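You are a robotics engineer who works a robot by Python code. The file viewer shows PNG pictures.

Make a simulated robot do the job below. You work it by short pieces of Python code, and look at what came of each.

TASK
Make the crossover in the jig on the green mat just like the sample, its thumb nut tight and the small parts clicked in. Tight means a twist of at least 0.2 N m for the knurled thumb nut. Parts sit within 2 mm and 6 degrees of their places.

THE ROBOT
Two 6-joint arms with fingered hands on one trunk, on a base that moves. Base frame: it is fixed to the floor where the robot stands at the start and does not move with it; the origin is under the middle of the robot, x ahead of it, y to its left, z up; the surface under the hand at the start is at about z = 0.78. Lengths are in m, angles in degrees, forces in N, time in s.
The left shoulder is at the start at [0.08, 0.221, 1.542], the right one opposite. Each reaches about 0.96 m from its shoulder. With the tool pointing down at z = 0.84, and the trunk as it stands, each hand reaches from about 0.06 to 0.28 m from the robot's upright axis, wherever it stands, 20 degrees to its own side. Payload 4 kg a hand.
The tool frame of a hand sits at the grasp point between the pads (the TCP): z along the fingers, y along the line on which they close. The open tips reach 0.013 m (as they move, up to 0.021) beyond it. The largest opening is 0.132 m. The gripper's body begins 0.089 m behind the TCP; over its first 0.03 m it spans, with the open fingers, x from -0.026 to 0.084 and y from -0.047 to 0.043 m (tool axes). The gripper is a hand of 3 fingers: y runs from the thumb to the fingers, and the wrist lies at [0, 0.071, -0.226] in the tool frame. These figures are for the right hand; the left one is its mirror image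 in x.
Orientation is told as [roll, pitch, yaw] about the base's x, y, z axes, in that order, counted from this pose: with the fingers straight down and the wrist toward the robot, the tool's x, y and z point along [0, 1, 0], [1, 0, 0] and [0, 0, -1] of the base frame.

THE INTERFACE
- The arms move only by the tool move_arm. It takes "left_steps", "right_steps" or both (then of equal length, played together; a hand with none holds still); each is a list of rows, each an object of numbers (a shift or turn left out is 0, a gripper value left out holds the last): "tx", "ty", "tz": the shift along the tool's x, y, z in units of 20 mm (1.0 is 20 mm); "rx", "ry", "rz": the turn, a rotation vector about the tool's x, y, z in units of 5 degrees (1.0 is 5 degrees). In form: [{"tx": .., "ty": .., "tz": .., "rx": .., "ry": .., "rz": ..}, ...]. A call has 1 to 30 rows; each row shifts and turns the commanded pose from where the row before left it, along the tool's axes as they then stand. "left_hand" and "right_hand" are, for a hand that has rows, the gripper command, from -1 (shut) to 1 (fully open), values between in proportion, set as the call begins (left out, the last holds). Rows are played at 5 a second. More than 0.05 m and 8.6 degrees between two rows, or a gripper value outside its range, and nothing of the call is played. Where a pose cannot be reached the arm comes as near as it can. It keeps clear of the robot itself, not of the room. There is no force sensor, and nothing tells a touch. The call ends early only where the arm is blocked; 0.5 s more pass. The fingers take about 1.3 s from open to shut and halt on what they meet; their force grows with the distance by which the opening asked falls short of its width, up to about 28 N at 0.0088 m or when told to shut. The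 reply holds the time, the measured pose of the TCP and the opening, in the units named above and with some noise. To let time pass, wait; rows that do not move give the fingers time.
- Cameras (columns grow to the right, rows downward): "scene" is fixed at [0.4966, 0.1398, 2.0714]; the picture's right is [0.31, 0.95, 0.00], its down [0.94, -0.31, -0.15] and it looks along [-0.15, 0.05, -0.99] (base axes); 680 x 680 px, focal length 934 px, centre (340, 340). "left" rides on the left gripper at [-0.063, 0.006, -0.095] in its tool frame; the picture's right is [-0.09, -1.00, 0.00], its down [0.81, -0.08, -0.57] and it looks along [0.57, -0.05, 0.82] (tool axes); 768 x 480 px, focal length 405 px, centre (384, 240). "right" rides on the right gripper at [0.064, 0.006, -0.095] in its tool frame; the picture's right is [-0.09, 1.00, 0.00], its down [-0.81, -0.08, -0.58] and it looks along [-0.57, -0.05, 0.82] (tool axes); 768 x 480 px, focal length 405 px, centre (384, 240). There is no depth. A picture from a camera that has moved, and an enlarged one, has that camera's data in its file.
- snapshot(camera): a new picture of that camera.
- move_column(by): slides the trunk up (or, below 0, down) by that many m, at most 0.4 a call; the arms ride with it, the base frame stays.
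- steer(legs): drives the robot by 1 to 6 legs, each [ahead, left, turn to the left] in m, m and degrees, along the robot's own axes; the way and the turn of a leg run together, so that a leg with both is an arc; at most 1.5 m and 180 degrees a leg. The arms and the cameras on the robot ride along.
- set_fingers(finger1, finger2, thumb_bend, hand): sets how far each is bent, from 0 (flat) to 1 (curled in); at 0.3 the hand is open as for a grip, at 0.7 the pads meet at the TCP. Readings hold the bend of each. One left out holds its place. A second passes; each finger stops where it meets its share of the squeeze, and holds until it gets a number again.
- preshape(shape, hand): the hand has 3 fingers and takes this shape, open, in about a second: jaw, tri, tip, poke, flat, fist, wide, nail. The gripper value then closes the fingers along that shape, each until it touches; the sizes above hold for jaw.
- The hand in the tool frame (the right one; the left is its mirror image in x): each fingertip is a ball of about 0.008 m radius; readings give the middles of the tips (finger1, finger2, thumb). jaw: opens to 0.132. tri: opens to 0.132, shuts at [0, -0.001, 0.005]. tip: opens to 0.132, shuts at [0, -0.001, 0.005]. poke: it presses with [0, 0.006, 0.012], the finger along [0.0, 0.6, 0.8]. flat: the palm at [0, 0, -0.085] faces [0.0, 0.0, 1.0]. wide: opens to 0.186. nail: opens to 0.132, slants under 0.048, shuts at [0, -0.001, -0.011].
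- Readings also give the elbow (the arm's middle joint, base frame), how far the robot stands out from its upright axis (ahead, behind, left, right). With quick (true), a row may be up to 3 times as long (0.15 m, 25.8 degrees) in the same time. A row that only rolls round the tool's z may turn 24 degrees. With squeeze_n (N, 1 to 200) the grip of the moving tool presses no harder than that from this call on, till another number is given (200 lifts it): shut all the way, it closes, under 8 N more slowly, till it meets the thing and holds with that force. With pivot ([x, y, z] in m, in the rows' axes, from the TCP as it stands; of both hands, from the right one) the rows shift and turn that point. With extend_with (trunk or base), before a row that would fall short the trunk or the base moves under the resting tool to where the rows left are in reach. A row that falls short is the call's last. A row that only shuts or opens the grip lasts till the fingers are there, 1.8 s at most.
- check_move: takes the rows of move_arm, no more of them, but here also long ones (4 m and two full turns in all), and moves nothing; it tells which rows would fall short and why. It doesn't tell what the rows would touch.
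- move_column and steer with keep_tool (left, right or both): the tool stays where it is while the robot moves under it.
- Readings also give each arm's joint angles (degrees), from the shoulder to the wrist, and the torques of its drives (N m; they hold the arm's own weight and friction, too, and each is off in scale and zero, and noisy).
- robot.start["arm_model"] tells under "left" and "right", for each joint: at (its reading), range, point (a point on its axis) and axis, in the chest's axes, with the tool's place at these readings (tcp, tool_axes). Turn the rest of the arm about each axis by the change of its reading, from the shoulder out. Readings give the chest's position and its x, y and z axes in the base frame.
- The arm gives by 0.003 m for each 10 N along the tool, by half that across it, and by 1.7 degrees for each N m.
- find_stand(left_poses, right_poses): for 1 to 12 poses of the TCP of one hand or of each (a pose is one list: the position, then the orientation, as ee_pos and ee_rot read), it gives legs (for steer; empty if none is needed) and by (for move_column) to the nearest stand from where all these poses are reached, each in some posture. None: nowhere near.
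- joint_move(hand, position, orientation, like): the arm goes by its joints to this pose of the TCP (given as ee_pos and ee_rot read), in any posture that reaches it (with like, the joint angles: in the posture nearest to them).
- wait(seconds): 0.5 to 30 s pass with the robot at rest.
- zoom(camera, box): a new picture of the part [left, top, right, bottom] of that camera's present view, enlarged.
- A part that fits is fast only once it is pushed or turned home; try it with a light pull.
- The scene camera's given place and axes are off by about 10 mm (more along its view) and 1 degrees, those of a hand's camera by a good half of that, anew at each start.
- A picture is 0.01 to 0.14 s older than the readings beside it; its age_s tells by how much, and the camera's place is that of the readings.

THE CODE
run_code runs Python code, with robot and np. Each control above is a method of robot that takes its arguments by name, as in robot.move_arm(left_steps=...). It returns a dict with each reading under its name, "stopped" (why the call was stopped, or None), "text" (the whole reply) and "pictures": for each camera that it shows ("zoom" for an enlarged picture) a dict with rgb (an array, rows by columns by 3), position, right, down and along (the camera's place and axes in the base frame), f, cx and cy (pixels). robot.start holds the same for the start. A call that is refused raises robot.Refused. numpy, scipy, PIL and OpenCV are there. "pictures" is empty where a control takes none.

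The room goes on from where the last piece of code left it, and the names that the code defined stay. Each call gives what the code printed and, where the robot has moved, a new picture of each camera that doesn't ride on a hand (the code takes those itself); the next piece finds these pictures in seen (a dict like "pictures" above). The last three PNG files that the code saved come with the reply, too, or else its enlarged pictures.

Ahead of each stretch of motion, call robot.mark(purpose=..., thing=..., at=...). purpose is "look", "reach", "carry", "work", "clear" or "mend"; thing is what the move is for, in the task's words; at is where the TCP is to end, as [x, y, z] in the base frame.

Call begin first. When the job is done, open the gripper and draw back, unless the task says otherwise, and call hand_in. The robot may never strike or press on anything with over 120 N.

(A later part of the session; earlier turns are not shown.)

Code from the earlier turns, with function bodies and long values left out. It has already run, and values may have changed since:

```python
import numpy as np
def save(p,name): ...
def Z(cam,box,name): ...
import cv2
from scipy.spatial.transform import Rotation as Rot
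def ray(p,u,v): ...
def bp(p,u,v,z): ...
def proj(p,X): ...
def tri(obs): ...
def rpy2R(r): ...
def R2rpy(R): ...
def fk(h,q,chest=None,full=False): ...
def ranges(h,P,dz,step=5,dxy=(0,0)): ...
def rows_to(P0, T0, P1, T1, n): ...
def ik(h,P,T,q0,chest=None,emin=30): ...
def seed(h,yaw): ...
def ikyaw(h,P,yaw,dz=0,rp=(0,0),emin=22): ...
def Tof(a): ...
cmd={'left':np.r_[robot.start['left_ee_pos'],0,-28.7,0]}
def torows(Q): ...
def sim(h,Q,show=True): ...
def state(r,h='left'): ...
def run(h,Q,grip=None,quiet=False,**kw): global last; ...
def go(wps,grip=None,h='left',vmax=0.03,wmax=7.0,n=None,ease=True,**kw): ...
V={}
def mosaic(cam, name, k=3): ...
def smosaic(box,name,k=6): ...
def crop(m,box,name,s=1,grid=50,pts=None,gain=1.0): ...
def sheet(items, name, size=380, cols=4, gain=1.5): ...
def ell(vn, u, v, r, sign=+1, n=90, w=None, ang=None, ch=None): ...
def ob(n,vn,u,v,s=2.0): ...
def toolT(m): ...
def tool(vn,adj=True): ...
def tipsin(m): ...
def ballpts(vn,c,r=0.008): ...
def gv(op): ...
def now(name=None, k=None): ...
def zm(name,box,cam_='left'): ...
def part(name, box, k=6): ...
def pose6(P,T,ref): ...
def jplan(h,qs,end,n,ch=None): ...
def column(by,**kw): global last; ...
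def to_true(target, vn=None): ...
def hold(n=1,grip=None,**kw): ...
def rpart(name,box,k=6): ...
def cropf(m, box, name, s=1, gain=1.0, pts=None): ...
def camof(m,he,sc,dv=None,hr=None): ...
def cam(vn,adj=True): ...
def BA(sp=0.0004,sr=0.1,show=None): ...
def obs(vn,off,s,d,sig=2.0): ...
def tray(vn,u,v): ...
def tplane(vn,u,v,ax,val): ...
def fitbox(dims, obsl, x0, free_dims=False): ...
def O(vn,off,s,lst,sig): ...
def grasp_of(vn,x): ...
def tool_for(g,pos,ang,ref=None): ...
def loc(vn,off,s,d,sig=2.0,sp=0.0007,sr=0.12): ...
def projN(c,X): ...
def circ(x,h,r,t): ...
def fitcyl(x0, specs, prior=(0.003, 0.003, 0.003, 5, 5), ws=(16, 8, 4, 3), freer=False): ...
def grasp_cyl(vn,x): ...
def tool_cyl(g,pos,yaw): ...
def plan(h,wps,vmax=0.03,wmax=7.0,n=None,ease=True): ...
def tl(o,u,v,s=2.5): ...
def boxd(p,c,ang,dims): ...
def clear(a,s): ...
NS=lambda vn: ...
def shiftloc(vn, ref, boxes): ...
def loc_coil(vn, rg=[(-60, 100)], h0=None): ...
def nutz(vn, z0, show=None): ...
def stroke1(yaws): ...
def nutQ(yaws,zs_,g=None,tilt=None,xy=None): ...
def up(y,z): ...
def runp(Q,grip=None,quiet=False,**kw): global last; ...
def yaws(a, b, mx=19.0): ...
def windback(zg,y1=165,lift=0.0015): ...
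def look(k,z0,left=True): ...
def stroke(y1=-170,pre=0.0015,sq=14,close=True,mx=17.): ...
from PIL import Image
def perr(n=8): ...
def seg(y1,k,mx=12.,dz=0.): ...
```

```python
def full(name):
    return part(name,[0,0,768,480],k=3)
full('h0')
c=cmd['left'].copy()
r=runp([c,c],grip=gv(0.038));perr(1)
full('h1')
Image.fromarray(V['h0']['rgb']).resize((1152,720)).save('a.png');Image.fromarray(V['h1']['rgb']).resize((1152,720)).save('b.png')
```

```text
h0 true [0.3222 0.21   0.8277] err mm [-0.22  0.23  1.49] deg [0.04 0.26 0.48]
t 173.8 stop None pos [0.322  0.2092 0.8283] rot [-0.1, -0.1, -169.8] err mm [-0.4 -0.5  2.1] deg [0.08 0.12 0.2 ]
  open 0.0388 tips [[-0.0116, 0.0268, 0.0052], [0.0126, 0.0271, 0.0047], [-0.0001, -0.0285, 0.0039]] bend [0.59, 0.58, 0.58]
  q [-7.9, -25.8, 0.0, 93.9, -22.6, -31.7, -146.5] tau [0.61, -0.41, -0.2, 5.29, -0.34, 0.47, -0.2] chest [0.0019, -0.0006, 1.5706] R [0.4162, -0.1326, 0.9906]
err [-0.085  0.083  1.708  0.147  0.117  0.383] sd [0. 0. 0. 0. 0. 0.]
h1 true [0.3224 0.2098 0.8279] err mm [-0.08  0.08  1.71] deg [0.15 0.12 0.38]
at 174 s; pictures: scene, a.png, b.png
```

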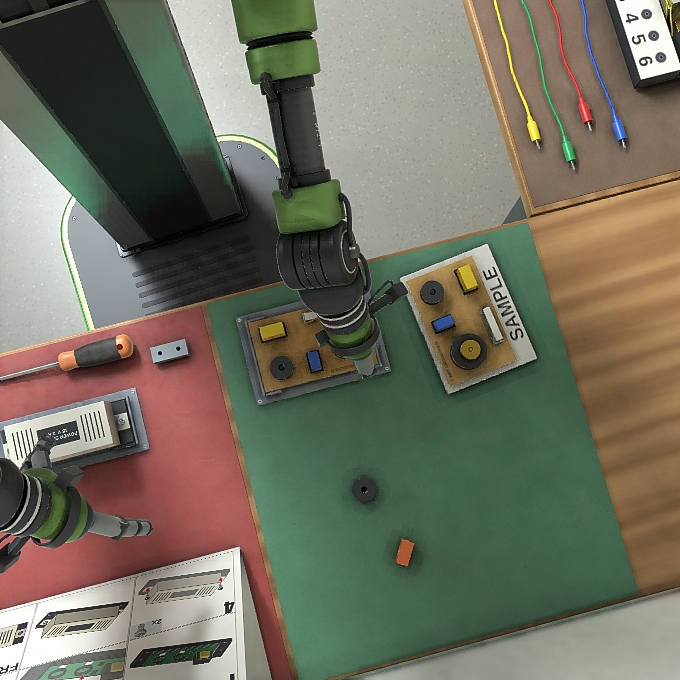

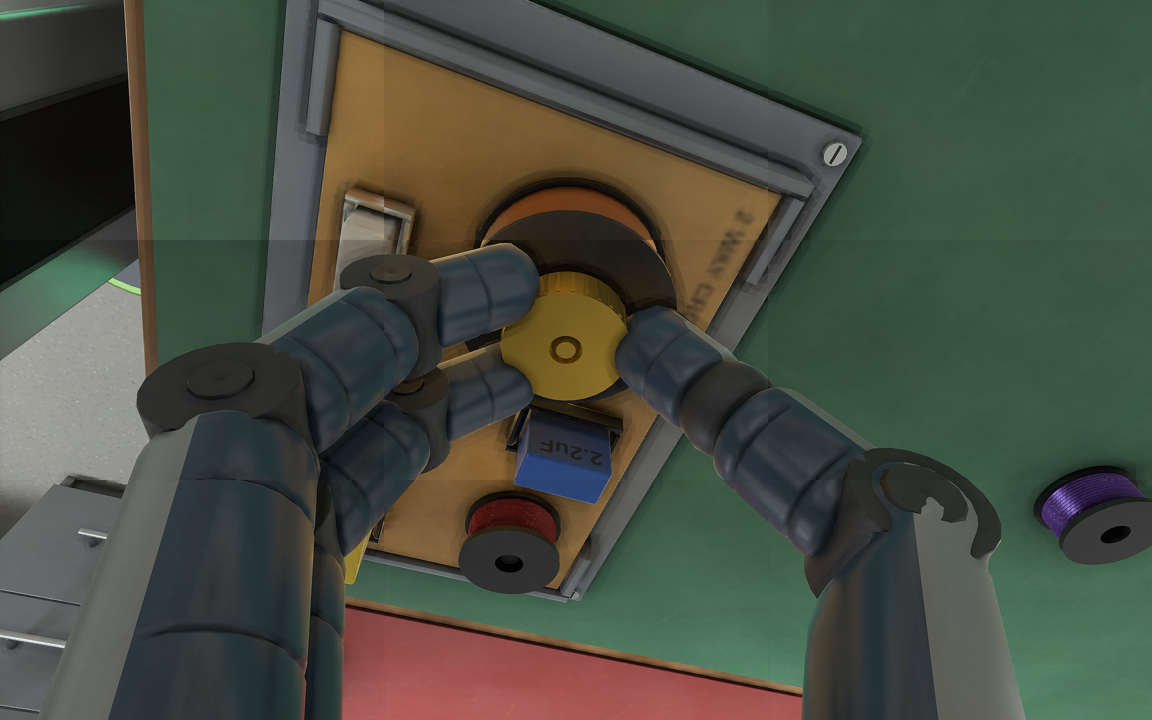

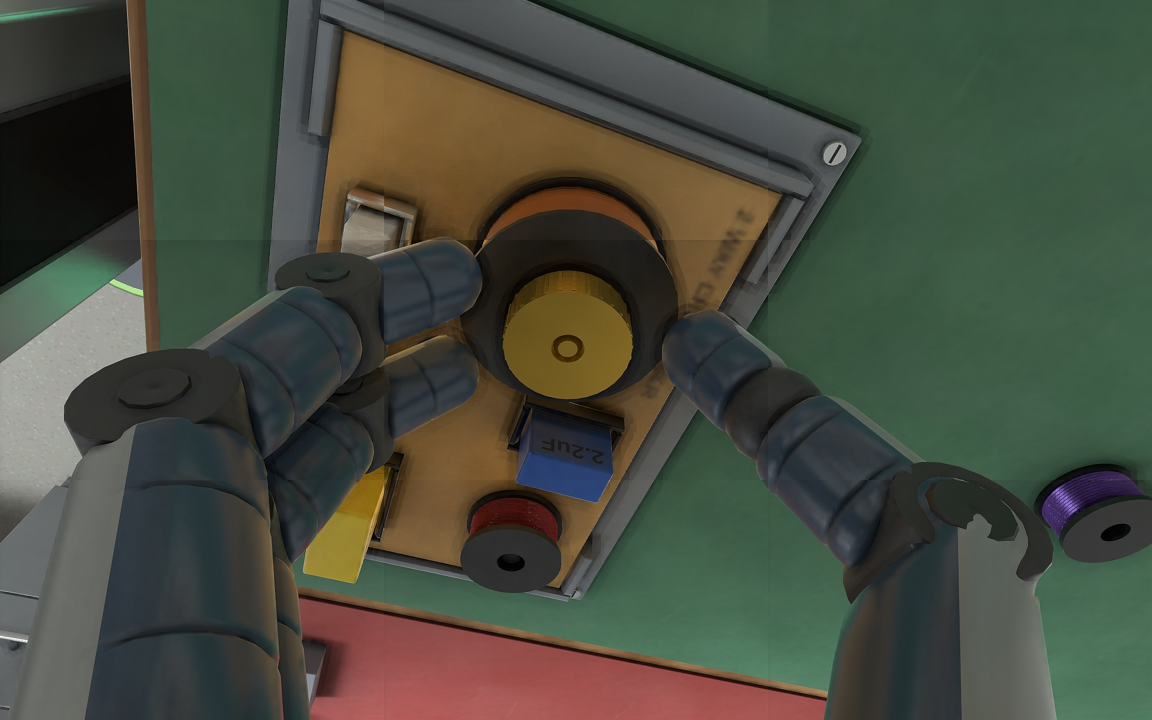

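```python
from scipy.optimize import least_squares
def relpose(a,b,feats,hw=36):
    A,B=V[a],V[b];ga=cv2.GaussianBlur(A['rgb'].astype(np.float32).mean(2),(0,0),1.0);gb=cv2.GaussianBlur(B['rgb'].astype(np.float32).mean(2),(0,0),1.0)
    C=np.array([A['right'],A['down'],A['along']]).T;U,_,Wt=np.linalg.svd(C);C=U@Wt;o=np.array(A['position']);f=A['f'];X=[];Y=[]
    for (u,v,z) in feats:
        u=int(u*2);v=int(v*2);T_=ga[v-hw:v+hw+1,u-hw:u+hw+1];S=gb[v-hw-14:v+hw+15,u-hw-14:u+hw+15]
        if S.shape!=(2*hw+29,2*hw+29): continue
        R=cv2.matchTemplate(S,T_,cv2.TM_CCOEFF_NORMED);_,mx,_,(i,j)=cv2.minMaxLoc(R)
        if i in(0,28) or j in(0,28): continue
        p=R[j-1:j+2,i-1:i+2];g=np.array([(p[1,2]-p[1,0])/2,(p[2,1]-p[0,1])/2]);H=np.array([[p[1,2]-2*p[1,1]+p[1,0],(p[2,2]-p[2,0]-p[0,2]+p[0,0])/4],[0,p[2,1]-2*p[1,1]+p[0,1]]]);H[1,0]=H[0,1]
        s=-np.linalg.solve(H,g);d=C@np.array([(u-A['cx'])/f,(v-A['cy'])/f,1]);X.append(o+d*(z-o[2])/d[2]);Y.append([u+i-14+s[0],v+j-14+s[1]]);print((u//2,v//2),round(mx,3),np.round([i-14+s[0],j-14+s[1]],2))
    X=np.array(X);Y=np.array(Y);P,T=toolT(A)
    def res(x):
        Rm=Rot.from_rotvec(np.radians(x[3:])).as_matrix();o2=P+x[:3]/1000+Rm@(o-P);q=(X-o2)@(Rm@C)
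        return (np.c_[A['cx']+f*q[:,0]/q[:,2],A['cy']+f*q[:,1]/q[:,2]]-Y).ravel()
    s=least_squares(res,np.zeros(6),loss='soft_l1',f_scale=0.3);print('tool moved mm',s.x[:3].round(2),'deg',s.x[3:].round(3),'res',s.fun.round(1))
    return s.x
F=[(835,153,0.785),(858,136,0.783),(318,132,0.792),(810,188,0.792),(755,283,0.792),(573,597,0.785),(1114,535,0.80),(1085,478,0.785),(330,28,0.792),(132,78,0.775),(130,212,0.775),(112,280,0.1),(590,540,0.79)]
relpose('h0','h1',F)
```

```text
(835, 153) 0.995 [-0.86 -1.34]
(858, 136) 0.997 [-1.05 -1.3 ]
(318, 132) 0.989 [4.1  1.46]
(810, 188) 0.989 [-0.54 -1.48]
(755, 283) 0.972 [ 0.3  -1.38]
(573, 597) 0.99 [ 2.72 -1.95]
(1114, 535) 0.999 [ 0.24 -4.2 ]
(1085, 478) 0.976 [ 0.34 -3.86]
(330, 28) 0.987 [3.68 2.49]
(132, 78) 0.998 [5.08 1.2 ]
(130, 212) 0.998 [5.03 0.54]
(112, 280) 0.996 [2.07 2.4 ]
(590, 540) 0.996 [ 2.23 -1.17]
tool moved mm [-0.24  0.08  0.58] deg [ 0.037 -0.02  -0.121] res [ 0.1  0.   0.   0.  -0.3 -0.2  0.1 -0.   0.1 -0.5 -0.1  0.1 -0.   0.1 -0.2  0.2 -0.1 -0.2  0.2  1.5  0.1  1.  -0.1 -0.   0.1 -0.8]
at 174 s; pictures: none, as the robot has not moved
```

```python
robot.mark(purpose='work',thing='thumb nut',at=[0.3216,0.2099,0.8265])
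c=cmd['left'].copy();zg=0.8266;z=zg+0.0012
r=runp([c,up(c[3]+6,z)]+[up(y,z) for y in yaws(c[3]+6,45)]+[up(50,zg)])
c=cmd['left'].copy()
r=runp([c,c],grip=-1,squeeze_n=28);perr(1)
m=part('k1',[256,140,512,300]);crop(m,[1800,850,2800,1750],'b.png',0.8,100,gain=1.3)
r=seg(-5,50,mx=10.,dz=-0.0003)
```

```text
t 177.4 stop None pos [0.3209 0.2101 0.8282] rot [0.3, 0.1, 50.0] err mm [0.  0.6 1.6] deg [ 0.12  0.29 -0.  ]
  open 0.039 tips [[-0.0116, 0.0268, 0.0052], [0.0126, 0.0271, 0.0047], [-0.0001, -0.0285, 0.0039]] bend [0.59, 0.58, 0.58]
  q [8.4, -9.6, 0.0, 81.8, 25.8, -102.9, 40.6] tau [0.45, 3.83, -0.4, 4.88, 0.28, -0.55, -0.13] chest [0.0026, -0.0005, 1.5706] R [0.4167, -0.1325, 0.9905]
t 179.5 stop None pos [0.3207 0.21   0.8277] rot [0.3, -0.2, 50.0] err mm [-0.2  0.5  1.1] deg [0.35 0.1  0.  ]
  open 0.0194 tips [[-0.0121, 0.0164, 0.0049], [0.0118, 0.014, 0.0048], [0.0002, -0.0172, 0.0028]] bend [0.66, 0.67, 0.64]
  q [8.3, -9.7, 0.0, 81.8, 25.7, -102.7, 40.6] tau [0.68, 6.55, -0.25, 5.79, 0.33, -0.73, -0.19] chest [0.0025, -0.0006, 1.5706] R [0.4166, -0.1326, 0.9905]
err [-0.815  2.541  1.722  0.331  0.011  0.108] sd [0. 0. 0. 0. 0. 0.]
k1 true [0.32   0.212  0.8283] err mm [-0.82  2.54  1.72] deg [0.33 0.01 0.11]
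t 181.3 stop None pos [0.3216 0.212  0.8286] rot [0.1, 0.2, -4.8] err mm [0.8 1.7 2.3] deg [0.12 0.19 0.2 ]
  open 0.0188 tips [[-0.0118, 0.0169, 0.0046], [0.0119, 0.0131, 0.004], [0.0002, -0.0172, 0.0028]] bend [0.65, 0.68, 0.64]
  q [-2.9, -6.2, 0.0, 78.5, -1.5, -112.3, -1.9] tau [-0.24, 7.22, -0.57, 4.87, 0.51, -0.75, -0.55] chest [0.0015, 0.0001, 1.5713] R [0.4166, -0.1321, 0.9906]
err [0.709 3.094 0.769 0.061 0.109 0.215] sd [0. 0. 0. 0. 0. 0.]
v50 true [0.3215 0.2134 0.8271] err mm [0.71 3.09 0.77] deg [0.06 0.11 0.21]
r50 dv [-0.41  0.73  0.27] [ 0.02 -0.3   0.35] res [-0.2  0.7 -0.5  1.5 -0.2  0.5  1.  -0.8 -0.4 -0.5  0.5 -0.9 -0.1 -0.5]
r50 nut top [0.3215 0.21   0.8265] match 0.59 ell [18.1 34.9] 0.12
at 181 s; pictures: scene, b.png, a.png, c.png
```

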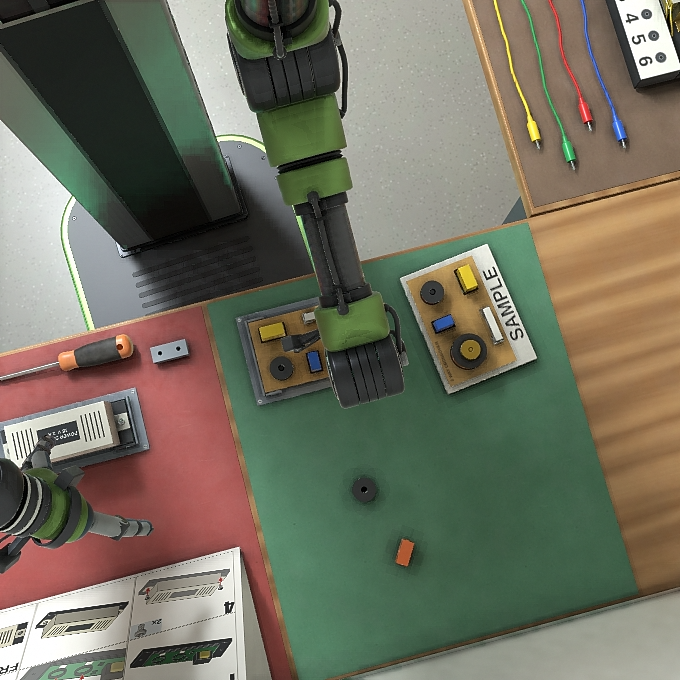

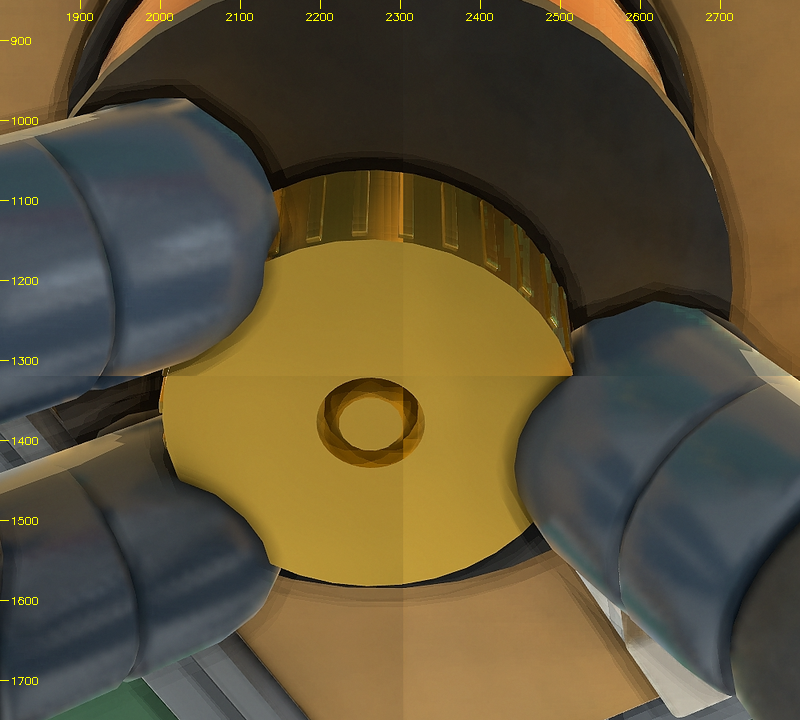

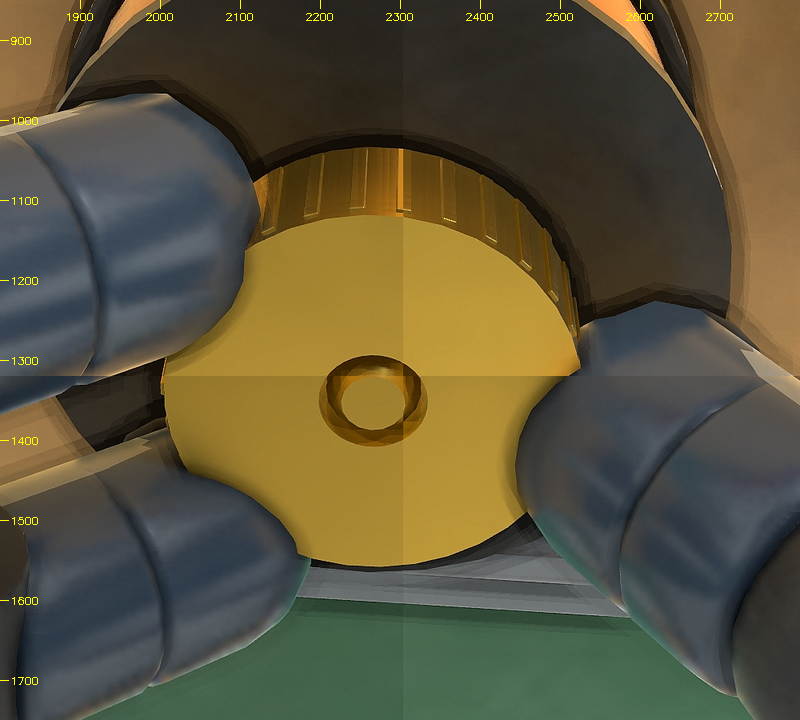

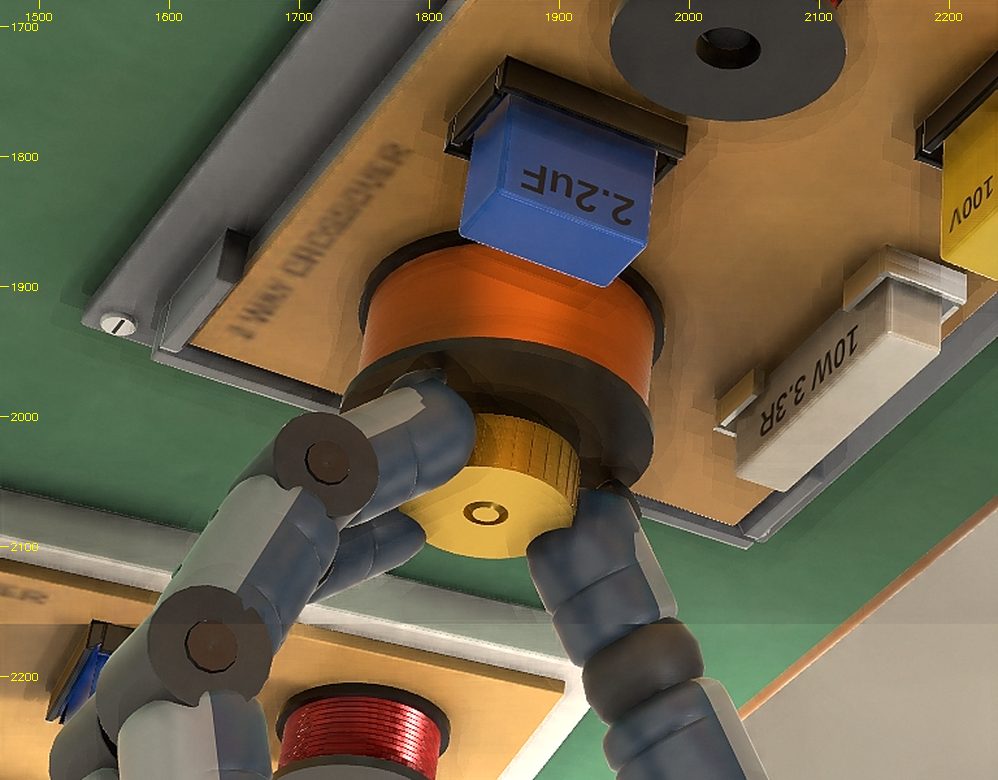

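```python
cs={'v44':(2252,1405),'k0':(2270,1397),'v45':(2267,1399),'v46':(2267,1400),'v47':(2268,1399),'v48':(2265,1396),'v49':(2264,1399),'k1':(2263,1378),'v50':(2266,1351)}
ims=[]
for k,(u,v) in cs.items():
    g=V[k]['rgb'][v-80:v+80,u-80:u+80].astype(np.float32);g=np.clip(g*200/np.median(g[...,0]),0,255).astype(np.uint8);g=cv2.resize(g,(400,400),interpolation=cv2.INTER_CUBIC);cv2.putText(g,k,(5,25),0,0.8,(255,255,255),2);ims.append(g)
Image.fromarray(np.vstack([np.hstack(ims[i:i+3]) for i in (0,3,6)])).save('a.png')
```

```text
at 181 s; pictures: a.png
```

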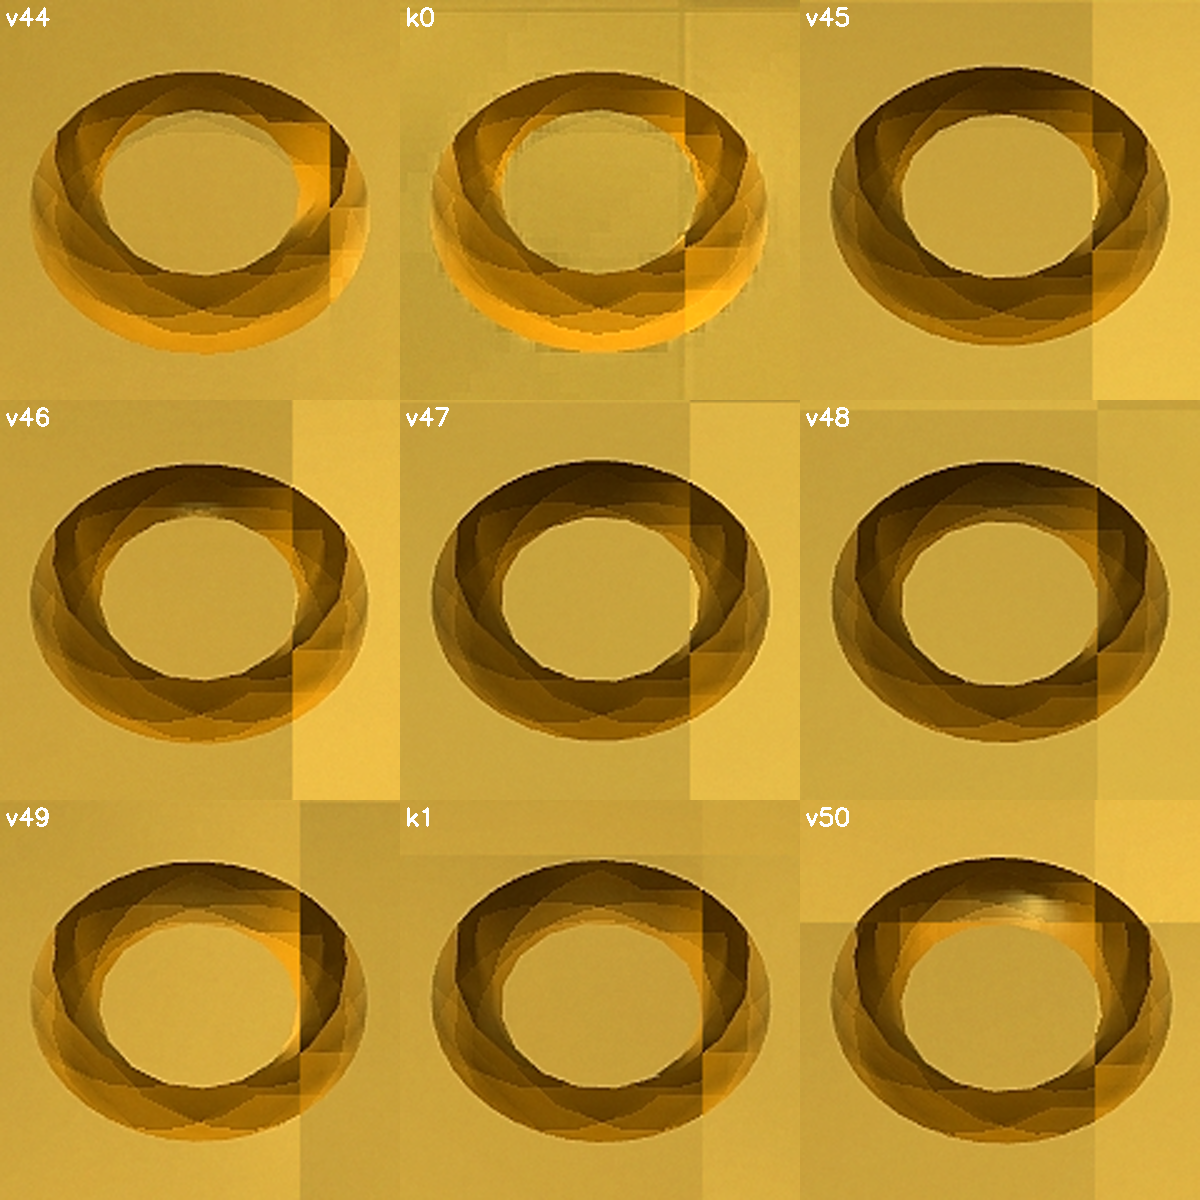

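```python
from scipy.ndimage import map_coordinates,gaussian_filter1d
def rise(k,u,v):
    g=V[k]['rgb'].astype(np.float32);g=g[...,1]+g[...,2]
    out=[]
    prof=g[v-75:v+75,u-5:u+6].mean(1);x=np.arange(0,149,0.05);p=np.interp(x,np.arange(150),prof);d=gaussian_filter1d(p,14,order=1)
    def pk(a,b,s):
        m=(x>=75+a)&(x<=75+b);return x[m][np.argmax(s*d[m])]-75
    ht=pk(-64,-46,-1);st=pk(-39,-22,1);sb=pk(22,44,-1);hb=pk(50,68,1)
    print(k,'hole',round(ht,1),round(hb,1),'stud',round(st,1),round(sb,1),'off %.2f'%((st+sb-ht-hb)/2),'sb-ht %.2f'%(sb-ht))
for k,(u,v) in cs.items(): rise(k,u,v)
```

```text
v44 hole -51.5 53.4 stud -36.2 29.5 off -4.25 sb-ht 81.00
k0 hole -51.6 52.6 stud -36.3 28.8 off -4.30 sb-ht 80.30
v45 hole -53.6 57.6 stud -34.6 30.6 off -4.07 sb-ht 84.10
v46 hole -54.6 56.6 stud -33.6 31.5 off -2.05 sb-ht 86.10
v47 hole -56.2 55.7 stud -33.4 31.7 off -0.63 sb-ht 87.90
v48 hole -55.5 56.4 stud -31.6 33.6 off 0.58 sb-ht 89.10
v49 hole -55.5 55.9 stud -31.2 34.5 off 1.45 sb-ht 90.00
k1 hole -56.4 56.4 stud -32.3 34.6 off 1.10 sb-ht 90.90
v50 hole -57.4 56.7 stud -38.6 35.8 off -1.10 sb-ht 93.15
at 181 s; pictures: none, as the robot has not moved
```

```python
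r=seg(-47,51,mx=10.)
def cen(k):
    g=V[k]['rgb'].astype(np.float32).mean(2);T_=V['k1']['rgb'][1378-70:1378+70,2263-80:2263+36].astype(np.float32).mean(2)
    R=cv2.matchTemplate(g[1200:1550,2100:2420],T_,cv2.TM_CCOEFF_NORMED);_,mx,_,(i,j)=cv2.minMaxLoc(R);return 2100+i+80,1200+j+70
u,v=cen('v51');print(u,v);rise('v51',u,v)
```

```text
t 182.8 stop None pos [0.3246 0.2133 0.8288] rot [0.3, 0.2, -46.1] err mm [3.3 2.6 2.5] deg [ 0.35 -0.08  0.9 ]
  open 0.0172 tips [[-0.0117, 0.0197, 0.0051], [0.0124, 0.0036, 0.0021], [-0.0003, -0.0158, 0.0021]] bend [0.64, 0.73, 0.64]
  q [-11.6, -8.3, 0.0, 80.8, -22.6, -105.8, -34.1] tau [-1.63, 2.39, -0.22, 3.42, 2.17, -1.48, -1.8] chest [0.0038, 0.0017, 1.572] R [0.4177, -0.1306, 0.9905]
err [2.968 4.301 1.855 0.235 0.058 0.892] sd [0. 0. 0. 0. 0. 0.]
v51 true [0.3242 0.215  0.8282] err mm [2.97 4.3  1.85] deg [0.23 0.06 0.89]
r51 dv [0.2  1.03 0.4 ] [-0.12 -0.   -0.05] res [-0.3 -0.3 -0.1 -0.3 -0.8  0.8  0.2 -0.1  0.3  0.1  0.8 -2.  -0.2  1.8]
r51 nut top [0.3208 0.2098 0.8317] match 0.55 ell [29.6 35.9] 0.7
2268 1286
v51 hole -57.4 61.5 stud -39.0 39.6 off -1.75 sb-ht 97.00
at 183 s; pictures: scene, a.png, c.png
```

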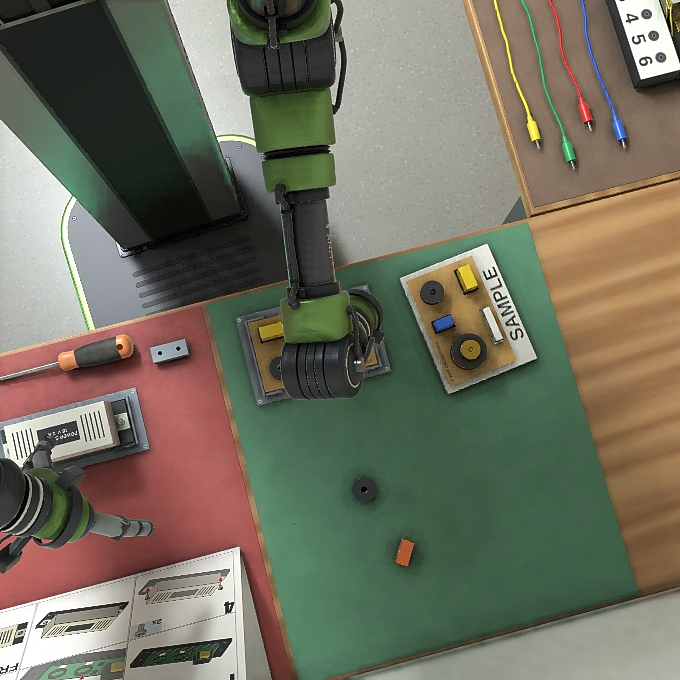

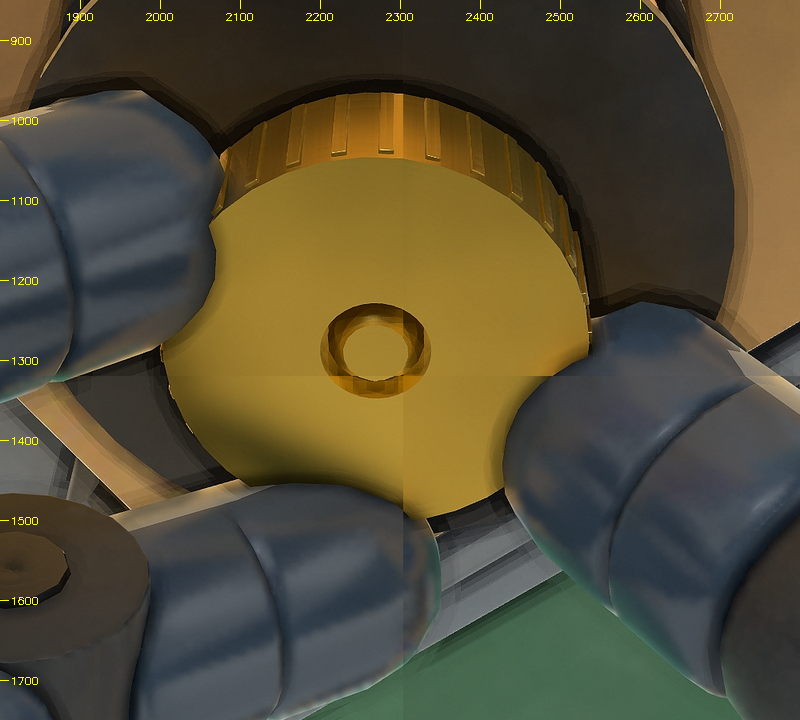

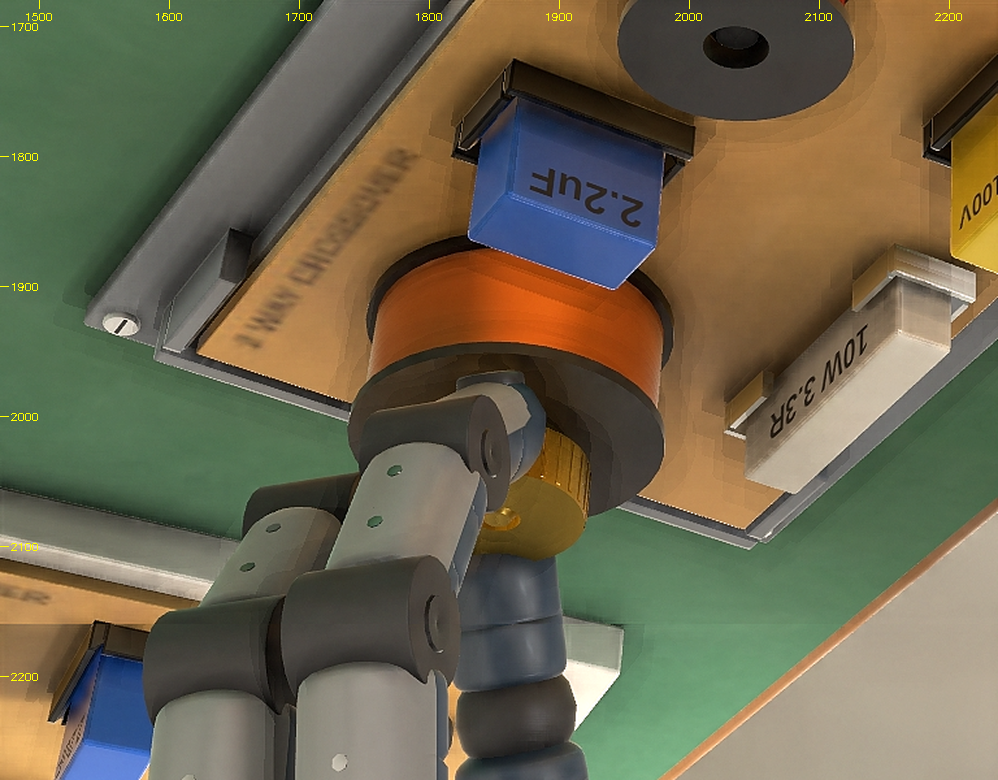

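```python
full('h2')
c=cmd['left'].copy()
r=runp([c,c],grip=gv(0.038));perr(1)
full('h3')
look(52,0.8264)
u,v=cen('v52');print(u,v);rise('v52',u,v)
Image.fromarray(V['h3']['rgb']).resize((1152,720)).save('b.png')
```

```text
h2 true [0.3242 0.215  0.8282] err mm [2.97 4.3  1.85] deg [0.23 0.06 0.89]
t 184.8 stop None pos [0.32   0.2109 0.8292] rot [0.1, 0.3, -46.6] err mm [-1.3  0.2  2.9] deg [0.29 0.13 0.4 ]
  open 0.0386 tips [[-0.0126, 0.0275, 0.0049], [0.0122, 0.0266, 0.0046], [0.0002, -0.0273, 0.0038]] bend [0.59, 0.58, 0.58]
  q [-12.2, -8.6, 0.0, 80.8, -22.5, -105.8, -34.1] tau [0.25, 4.95, -0.43, 4.15, -0.37, -0.67, -0.15] chest [0.002, -0.0002, 1.5721] R [0.4167, -0.1336, 0.9912]
err [-0.776 -0.032  2.735  0.226  0.073  0.32 ] sd [0. 0. 0. 0. 0. 0.]
h3 true [0.3205 0.2107 0.829 ] err mm [-0.78 -0.03  2.73] deg [0.23 0.07 0.32]
v52 true [0.3205 0.2107 0.829 ] err mm [-0.78 -0.03  2.73] deg [0.23 0.07 0.32]
r52 dv [-0.29 -0.13  0.38] [0.03 0.07 0.07] res [-0.3  0.   0.  -0.1 -0.2  0.1  0.1  0.   0.   0.   0.1 -0.2  0.3  0.1]
r52 nut top [0.3211 0.2099 0.8265] match 0.28 ell [18.2 30.3] 0.26
2267 1367
v52 hole -55.5 56.5 stud -38.4 34.6 off -2.42 sb-ht 90.05
at 185 s; pictures: scene, a.png, c.png, b.png
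```

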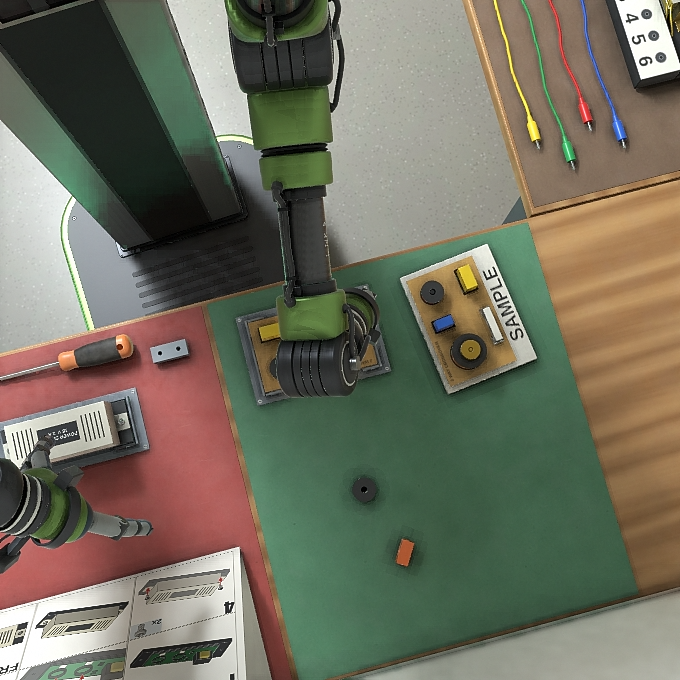

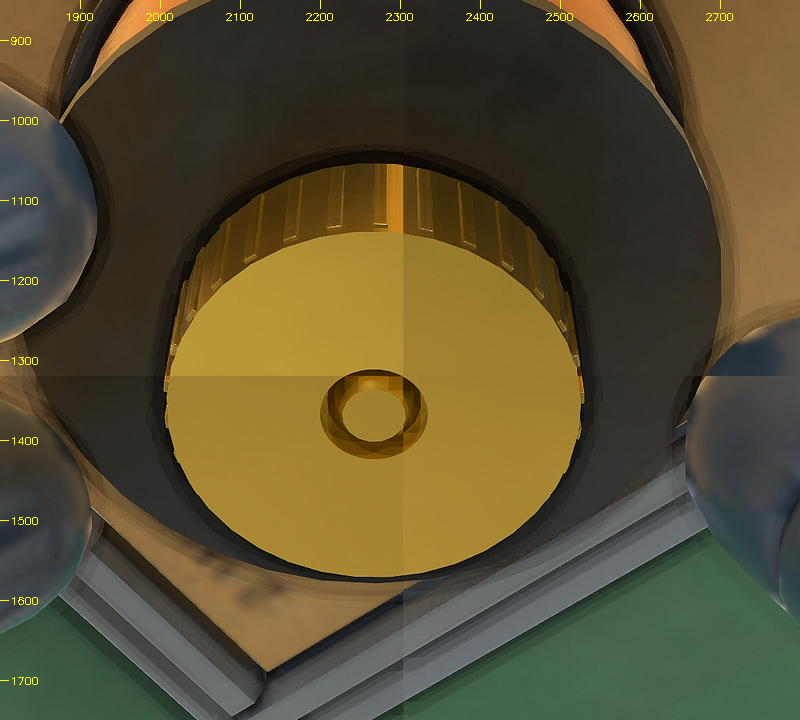

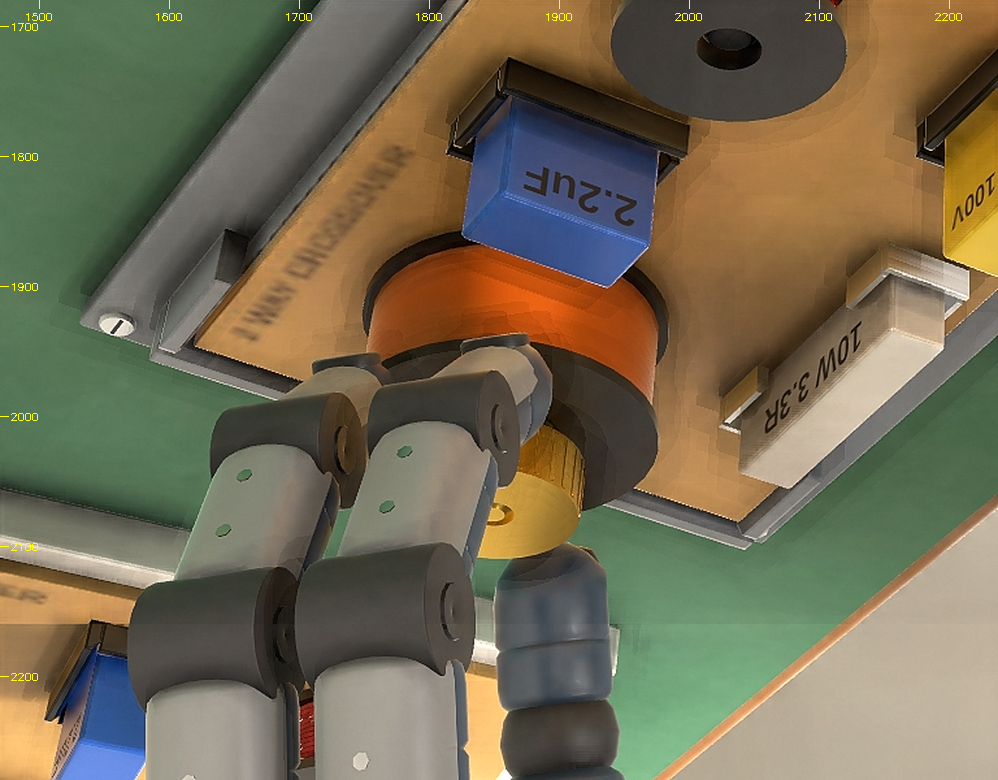

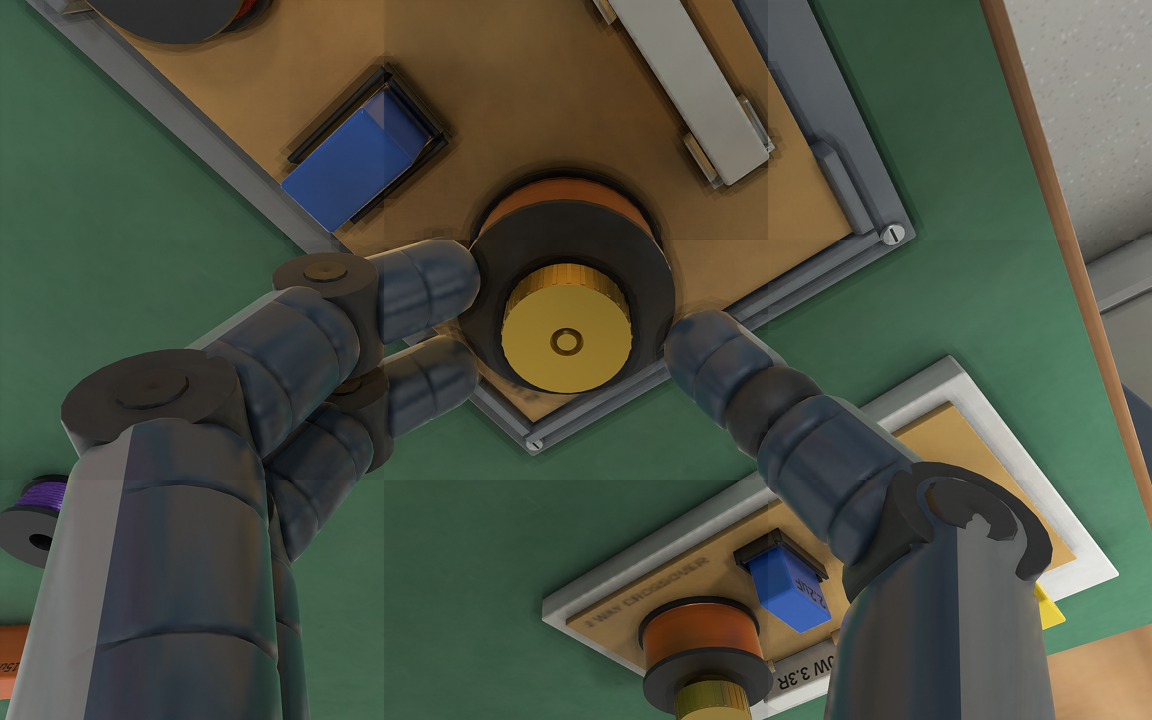

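```python
am=robot.start['arm_model']['left'];print(am if len(str(am))<2500 else list(am))
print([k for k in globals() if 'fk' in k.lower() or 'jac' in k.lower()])
def relpose2(a,b,feats,hw=36,sr=90):
    A,B=V[a],V[b];ga=cv2.GaussianBlur(A['rgb'].astype(np.float32).mean(2),(0,0),1.0);gb=cv2.GaussianBlur(B['rgb'].astype(np.float32).mean(2),(0,0),1.0)
    C=np.array([A['right'],A['down'],A['along']]).T;U,_,Wt=np.linalg.svd(C);C=U@Wt;o=np.array(A['position']);f=A['f'];X=[];Y=[]
    gb=cv2.copyMakeBorder(gb,200,200,200,200,cv2.BORDER_REPLICATE)
    for (u,v,z) in feats:
        u=int(u*2);v=int(v*2);T_=ga[v-hw:v+hw+1,u-hw:u+hw+1];S=gb[200+v-hw-sr:200+v+hw+sr+1,200+u-hw-sr:200+u+hw+sr+1]
        if T_.shape!=(2*hw+1,2*hw+1): continue
        R=cv2.matchTemplate(S,T_,cv2.TM_CCOEFF_NORMED);_,mx,_,(i,j)=cv2.minMaxLoc(R)
        if i in(0,2*sr) or j in(0,2*sr) or mx<0.85: continue
        p=R[j-1:j+2,i-1:i+2];g=np.array([(p[1,2]-p[1,0])/2,(p[2,1]-p[0,1])/2]);H=np.array([[p[1,2]-2*p[1,1]+p[1,0],(p[2,2]-p[2,0]-p[0,2]+p[0,0])/4],[0,p[2,1]-2*p[1,1]+p[0,1]]]);H[1,0]=H[0,1]
        s=-np.linalg.solve(H,g);d=C@np.array([(u-A['cx'])/f,(v-A['cy'])/f,1]);X.append(o+d*(z-o[2])/d[2]);Y.append([u+i-sr+s[0],v+j-sr+s[1]]);print((u//2,v//2),round(mx,3),np.round([i-sr+s[0],j-sr+s[1]],2))
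    X=np.array(X);Y=np.array(Y);P,T=toolT(A)
    def res(x):
        Rm=Rot.from_rotvec(np.radians(x[3:])).as_matrix();o2=P+x[:3]/1000+Rm@(o-P);q=(X-o2)@(Rm@C)
        return (np.c_[A['cx']+f*q[:,0]/q[:,2],A['cy']+f*q[:,1]/q[:,2]]-Y).ravel()
    s=least_squares(res,np.zeros(6),loss='soft_l1',f_scale=0.3);print('tool moved mm',s.x[:3].round(2),'deg',s.x[3:].round(3),'res',s.fun.round(1))
    return s.x
F2=[(893,235,0.785),(535,445,0.785),(950,358,0.787),(953,405,0.791),(1117,573,0.787),(545,597,0.787),(567,623,0.791),(40,540,0.80),(22,630,0.80),(775,535,0.797),(805,630,0.815),(1035,75,0.0),(1080,160,0.0),(1100,305,0.76)]
x23=relpose2('h3','h2',F2)
```

```text
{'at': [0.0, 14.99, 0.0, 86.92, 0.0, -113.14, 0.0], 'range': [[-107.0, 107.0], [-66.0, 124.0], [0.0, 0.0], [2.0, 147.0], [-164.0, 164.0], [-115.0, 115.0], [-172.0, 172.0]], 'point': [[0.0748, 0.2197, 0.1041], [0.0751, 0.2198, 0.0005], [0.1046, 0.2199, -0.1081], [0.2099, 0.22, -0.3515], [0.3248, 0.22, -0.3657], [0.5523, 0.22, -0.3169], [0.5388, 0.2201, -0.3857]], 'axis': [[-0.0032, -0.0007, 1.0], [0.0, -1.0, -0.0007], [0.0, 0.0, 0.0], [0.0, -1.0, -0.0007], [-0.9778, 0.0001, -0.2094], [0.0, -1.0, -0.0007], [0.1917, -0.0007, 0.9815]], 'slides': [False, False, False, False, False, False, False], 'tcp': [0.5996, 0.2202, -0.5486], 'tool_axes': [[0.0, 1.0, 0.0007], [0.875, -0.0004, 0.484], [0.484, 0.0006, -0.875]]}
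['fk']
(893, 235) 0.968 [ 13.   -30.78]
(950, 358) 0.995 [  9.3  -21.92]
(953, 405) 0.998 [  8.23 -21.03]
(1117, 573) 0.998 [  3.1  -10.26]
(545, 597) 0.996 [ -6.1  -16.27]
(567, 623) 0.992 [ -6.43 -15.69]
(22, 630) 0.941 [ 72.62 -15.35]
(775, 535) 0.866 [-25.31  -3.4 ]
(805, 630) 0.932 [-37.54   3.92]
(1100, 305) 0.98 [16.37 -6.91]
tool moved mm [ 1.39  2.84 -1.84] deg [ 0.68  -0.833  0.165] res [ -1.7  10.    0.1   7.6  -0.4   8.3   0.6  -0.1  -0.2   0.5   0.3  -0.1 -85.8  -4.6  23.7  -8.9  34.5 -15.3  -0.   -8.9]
at 185 s; pictures: none, as the robot has not moved
```

```python
def circ3(k,P0,R0,sign,free_r=False,ang=None,w=7,ch=(0,1,1)):
    # fit a level circle (tool frame centre) to edges in a left picture
    m=V[k];c=cam(k);P,T=toolT(m);g=m['rgb'].astype(np.float32)@np.array(ch,np.float32);x=np.array(P0,float)
    t=np.radians(np.arange(0,360,2.)) if ang is None else np.radians(ang)
    def pts(x,R): return np.array([proj(c,P+T@(x+[R*np.cos(a),R*np.sin(a),0])) for a in t])
    for ww in (w,4,3):
        p=pts(x,R0);n=pts(x,R0*1.01)-p;n/=np.linalg.norm(n,axis=1)[:,None];s=np.arange(-ww-3,ww+3,.1);E=[];W=[]
        for a,b in zip(p,n):
            q=a+s[:,None]*b;d=gaussian_filter1d(map_coordinates(g,[q[:,1]-.5,q[:,0]-.5],order=1),7,order=1)*sign;d[np.abs(s)>ww]=-9;i=np.argmax(d);E.append(q[i]);W.append(d[i])
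        E=np.array(E);W=np.array(W);ok=W>0.4*np.median(W)
        f=lambda y:(((pts(y/1000,R0)-E)*n).sum(1))[ok]
        sol=least_squares(f,x*1000,loss='cauchy',f_scale=0.6);x=sol.x/1000
    return x,np.median(np.abs(sol.fun))
def nutin(k,u,v,z=0.0012):
    c=cam(k);P,T=toolT(V[k]);o,d=ray(c,u,v);o=T.T@(o-P);d=T.T@d;return o+d*(z-o[2])/d[2]
cs.update(v51=(2268,1286),v52=(2267,1367))
for k,(u,v) in cs.items(): print(k,(nutin(k,u,v)*1000).round(2))
```

```text
v44 [0.32 1.86 1.2 ]
k0 [-0.25  1.    1.2 ]
v45 [-0.12  1.14  1.2 ]
v46 [-0.06  1.13  1.2 ]
v47 [-0.12  1.09  1.2 ]
v48 [-0.29  1.26  1.2 ]
v49 [-0.1   1.29  1.2 ]
k1 [-1.36  1.45  1.2 ]
v50 [-2.98  1.45  1.2 ]
v51 [-6.74  1.69  1.2 ]
v52 [-2.04  1.31  1.2 ]
at 185 s; pictures: none, as the robot has not moved
```

```python
def circ2(k,x0,R0,sign,ang,w=7,ch=(0,1,1),fixz=None,fixxy=None):
    m=V[k];c=cam(k,False);P,T=toolT(m);g=m['rgb'].astype(np.float32)@np.array(ch,np.float32);t=np.radians(ang)
    U=np.c_[np.cos(t),np.sin(t),0*t]
    def pr(X):
        d=(P+X@T.T)-c['position'];w_=d@c['along'];return np.c_[c['cx']+c['f']*(d@c['right'])/w_,c['cy']+c['f']*(d@c['down'])/w_]
    if fixz is None and fixxy is None: y=np.array(x0)*1000;mk=lambda y:(y/1000,R0)
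    elif fixz is not None: y=np.r_[x0[:2],R0]*1000;mk=lambda y:(np.r_[y[:2]/1000,fixz],y[2]/1000)
    for ww in (w,4,3):
        x,R=mk(y);p=pr(x+R*U);n=pr(x+R*1.01*U)-p;n/=np.linalg.norm(n,axis=1)[:,None];s=np.arange(-ww-3,ww+3,.1);E=[];W=[]
        for a,b in zip(p,n):
            q=a+s[:,None]*b;d=gaussian_filter1d(map_coordinates(g,[q[:,1]-.5,q[:,0]-.5],order=1),7,order=1)*sign;d[np.abs(s)>ww]=-9;i=np.argmax(d);E.append(q[i]);W.append(d[i])
        E=np.array(E);W=np.array(W);ok=(W>0.3*np.median(W))&(np.abs(E[:,0]-2304)>4)&(np.abs(E[:,1]-1320)>4)
        def f(y):
            x,R=mk(y);return (((pr(x+R*U)-E)*n).sum(1))[ok]
        sol=least_squares(f,y,loss='cauchy',f_scale=0.6);y=sol.x
    return mk(y)+(np.median(np.abs(sol.fun)),)
A360=np.arange(0,360,2.)
x,R,e=circ2('v52',nutin('v52',2267,1367,0.0022),0.0120,-1,A360,w=14,fixz=0.0022);print(x,R,e);RN=R
xh,Rh,e=circ2('v52',x,0.0031,+1,A360,w=8,fixz=0.0022);print(xh,Rh,e)
xs,Rs,e=circ2('v52',x,0.0018,-1,A360,w=6,fixz=0.0022);print(xs,Rs,e)
for k,(u,v) in cs.items():
    x,_,e=circ2(k,nutin(k,u,v,0.0012),RN,-1,A360,w=12)
    xh,rh,e1=circ2(k,x,Rh,+1,A360,w=6,fixz=x[2]);xs,rs,e2=circ2(k,x,Rs,-1,A360,w=6,fixz=x[2])
    print(k,'nut',(x*1000).round(2),round(e,2),'rh %.3f rs %.3f'%(rh*1000,rs*1000),'stud-hole',((xs-xh)[:2]*1000).round(3),'stud-rim',((xs-x)[:2]*1000).round(3),round(e1,2),round(e2,2))
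```

```text
[-0.0015  0.0014  0.0022] 0.012062611310588146 1.4369724053581578
[-0.0013  0.0012  0.0022] 0.0033852316306469455 0.12304357182718162
[-0.0012  0.0012  0.0022] 0.0019782588638698325 0.16604258960168755
v44 nut [-0.8   2.03 -0.46] 1.66 rh 3.376 rs 1.963 stud-hole [-0.51   0.023] stud-rim [-0.168 -0.093] 0.24 0.22
k0 nut [-1.87  1.   -0.5 ] 1.14 rh 3.152 rs 1.948 stud-hole [-0.148 -0.072] stud-rim [0.297 0.111] 1.11 0.28
v45 nut [-0.25  1.12  0.79] 1.5 rh 3.387 rs 1.972 stud-hole [-0.275  0.019] stud-rim [-0.209  0.041] 0.1 0.18
v46 nut [-0.09  1.29  1.37] 1.34 rh 3.405 rs 1.987 stud-hole [-0.172  0.01 ] stud-rim [ 0.131 -0.149] 0.12 0.16
v47 nut [-0.53  1.41  0.19] 1.49 rh 3.365 rs 1.966 stud-hole [-0.075  0.005] stud-rim [-0.273 -0.278] 0.13 0.2
v48 nut [-1.62  1.22 -0.97] 1.35 rh 3.319 rs 1.945 stud-hole [ 0.007 -0.004] stud-rim [-0.028  0.126] 0.13 0.2
v49 nut [-0.6   1.33  0.52] 1.56 rh 3.363 rs 1.980 stud-hole [ 0.059 -0.015] stud-rim [ 0.188 -0.002] 0.11 0.24
k1 nut [-1.43  1.62  0.99] 1.47 rh 3.373 rs 1.976 stud-hole [ 0.074 -0.011] stud-rim [ 0.085 -0.189] 0.11 0.25
v50 nut [-2.86  1.5   1.59] 1.56 rh 3.389 rs 2.163 stud-hole [-0.08  -0.044] stud-rim [ 0.126 -0.149] 0.12 0.63
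v51 nut [-6.95  1.81  0.96] 1.71 rh 3.378 rs 1.978 stud-hole [ 0.111 -0.01 ] stud-rim [ 0.363 -0.21 ] 0.11 0.23
v52 nut [-3.58  1.43 -0.36] 1.24 rh 3.301 rs 2.084 stud-hole [-0.435  0.042] stud-rim [ 0.181 -0.026] 0.11 0.88
at 185 s; pictures: none, as the robot has not moved
```

```python
def studrise(k,u,v):
    x=nutin(k,u,v,0.0012)
    for i in range(2): x,_,e1=circ2(k,x,0.003385,+1,A360,w=6)
    best=None
    for dx in (-0.0002,0,0.00015):
        xs,rs,e2=circ2(k,x+[dx,0,0],0.001982,-1,A360,w=4,fixz=x[2])
        if best is None or e2<best[2]: best=(xs,rs,e2)
    xs,rs,e2=best;P,T=toolT(V[k]);o=T.T@(cam(k,False)['position']-P);d=xs-o
    dz=(xs[0]-x[0])*d[2]/d[0]
    print(k,'nut',(x*1000).round(2),'rs %.3f'%(rs*1000),'dy %.3f'%((xs[1]-x[1])*1000),'stud above %.3f mm = %.0f deg'%(dz*1000,dz*360000),round(e1,2),round(e2,2));return x
for k,(u,v) in cs.items(): xn=studrise(k,u,v)
```

```text
v44 nut [-0.28  1.9  -0.2 ] rs 1.968 dy 0.023 stud above -0.750 mm = -270 deg 0.21 0.22
k0 nut [-0.01  1.    1.08] rs 1.979 dy 0.029 stud above -0.733 mm = -264 deg 0.45 0.26
v45 nut [-0.22  1.15  0.75] rs 1.971 dy 0.020 stud above -0.403 mm = -145 deg 0.1 0.17
v46 nut [-0.19  1.16  0.79] rs 1.976 dy 0.009 stud above -0.251 mm = -90 deg 0.1 0.18
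v47 nut [-0.32  1.09  0.8 ] rs 1.978 dy 0.005 stud above -0.110 mm = -40 deg 0.1 0.18
v48 nut [-0.32  1.25  1.01] rs 1.983 dy -0.003 stud above 0.010 mm = 4 deg 0.1 0.18
v49 nut [-0.02  1.31  1.18] rs 1.992 dy -0.013 stud above 0.088 mm = 32 deg 0.11 0.23
k1 nut [-1.18  1.42  1.35] rs 1.983 dy -0.010 stud above 0.110 mm = 40 deg 0.1 0.22
v50 nut [-2.74  1.4   1.47] rs 1.985 dy -0.014 stud above 0.202 mm = 73 deg 0.11 0.16
v51 nut [-6.57  1.6   1.17] rs 1.982 dy -0.010 stud above 0.182 mm = 66 deg 0.11 0.21
v52 nut [-1.27  1.23  2.19] rs 1.979 dy -0.003 stud above 0.082 mm = 30 deg 0.11 0.17
at 185 s; pictures: none, as the robot has not moved
```

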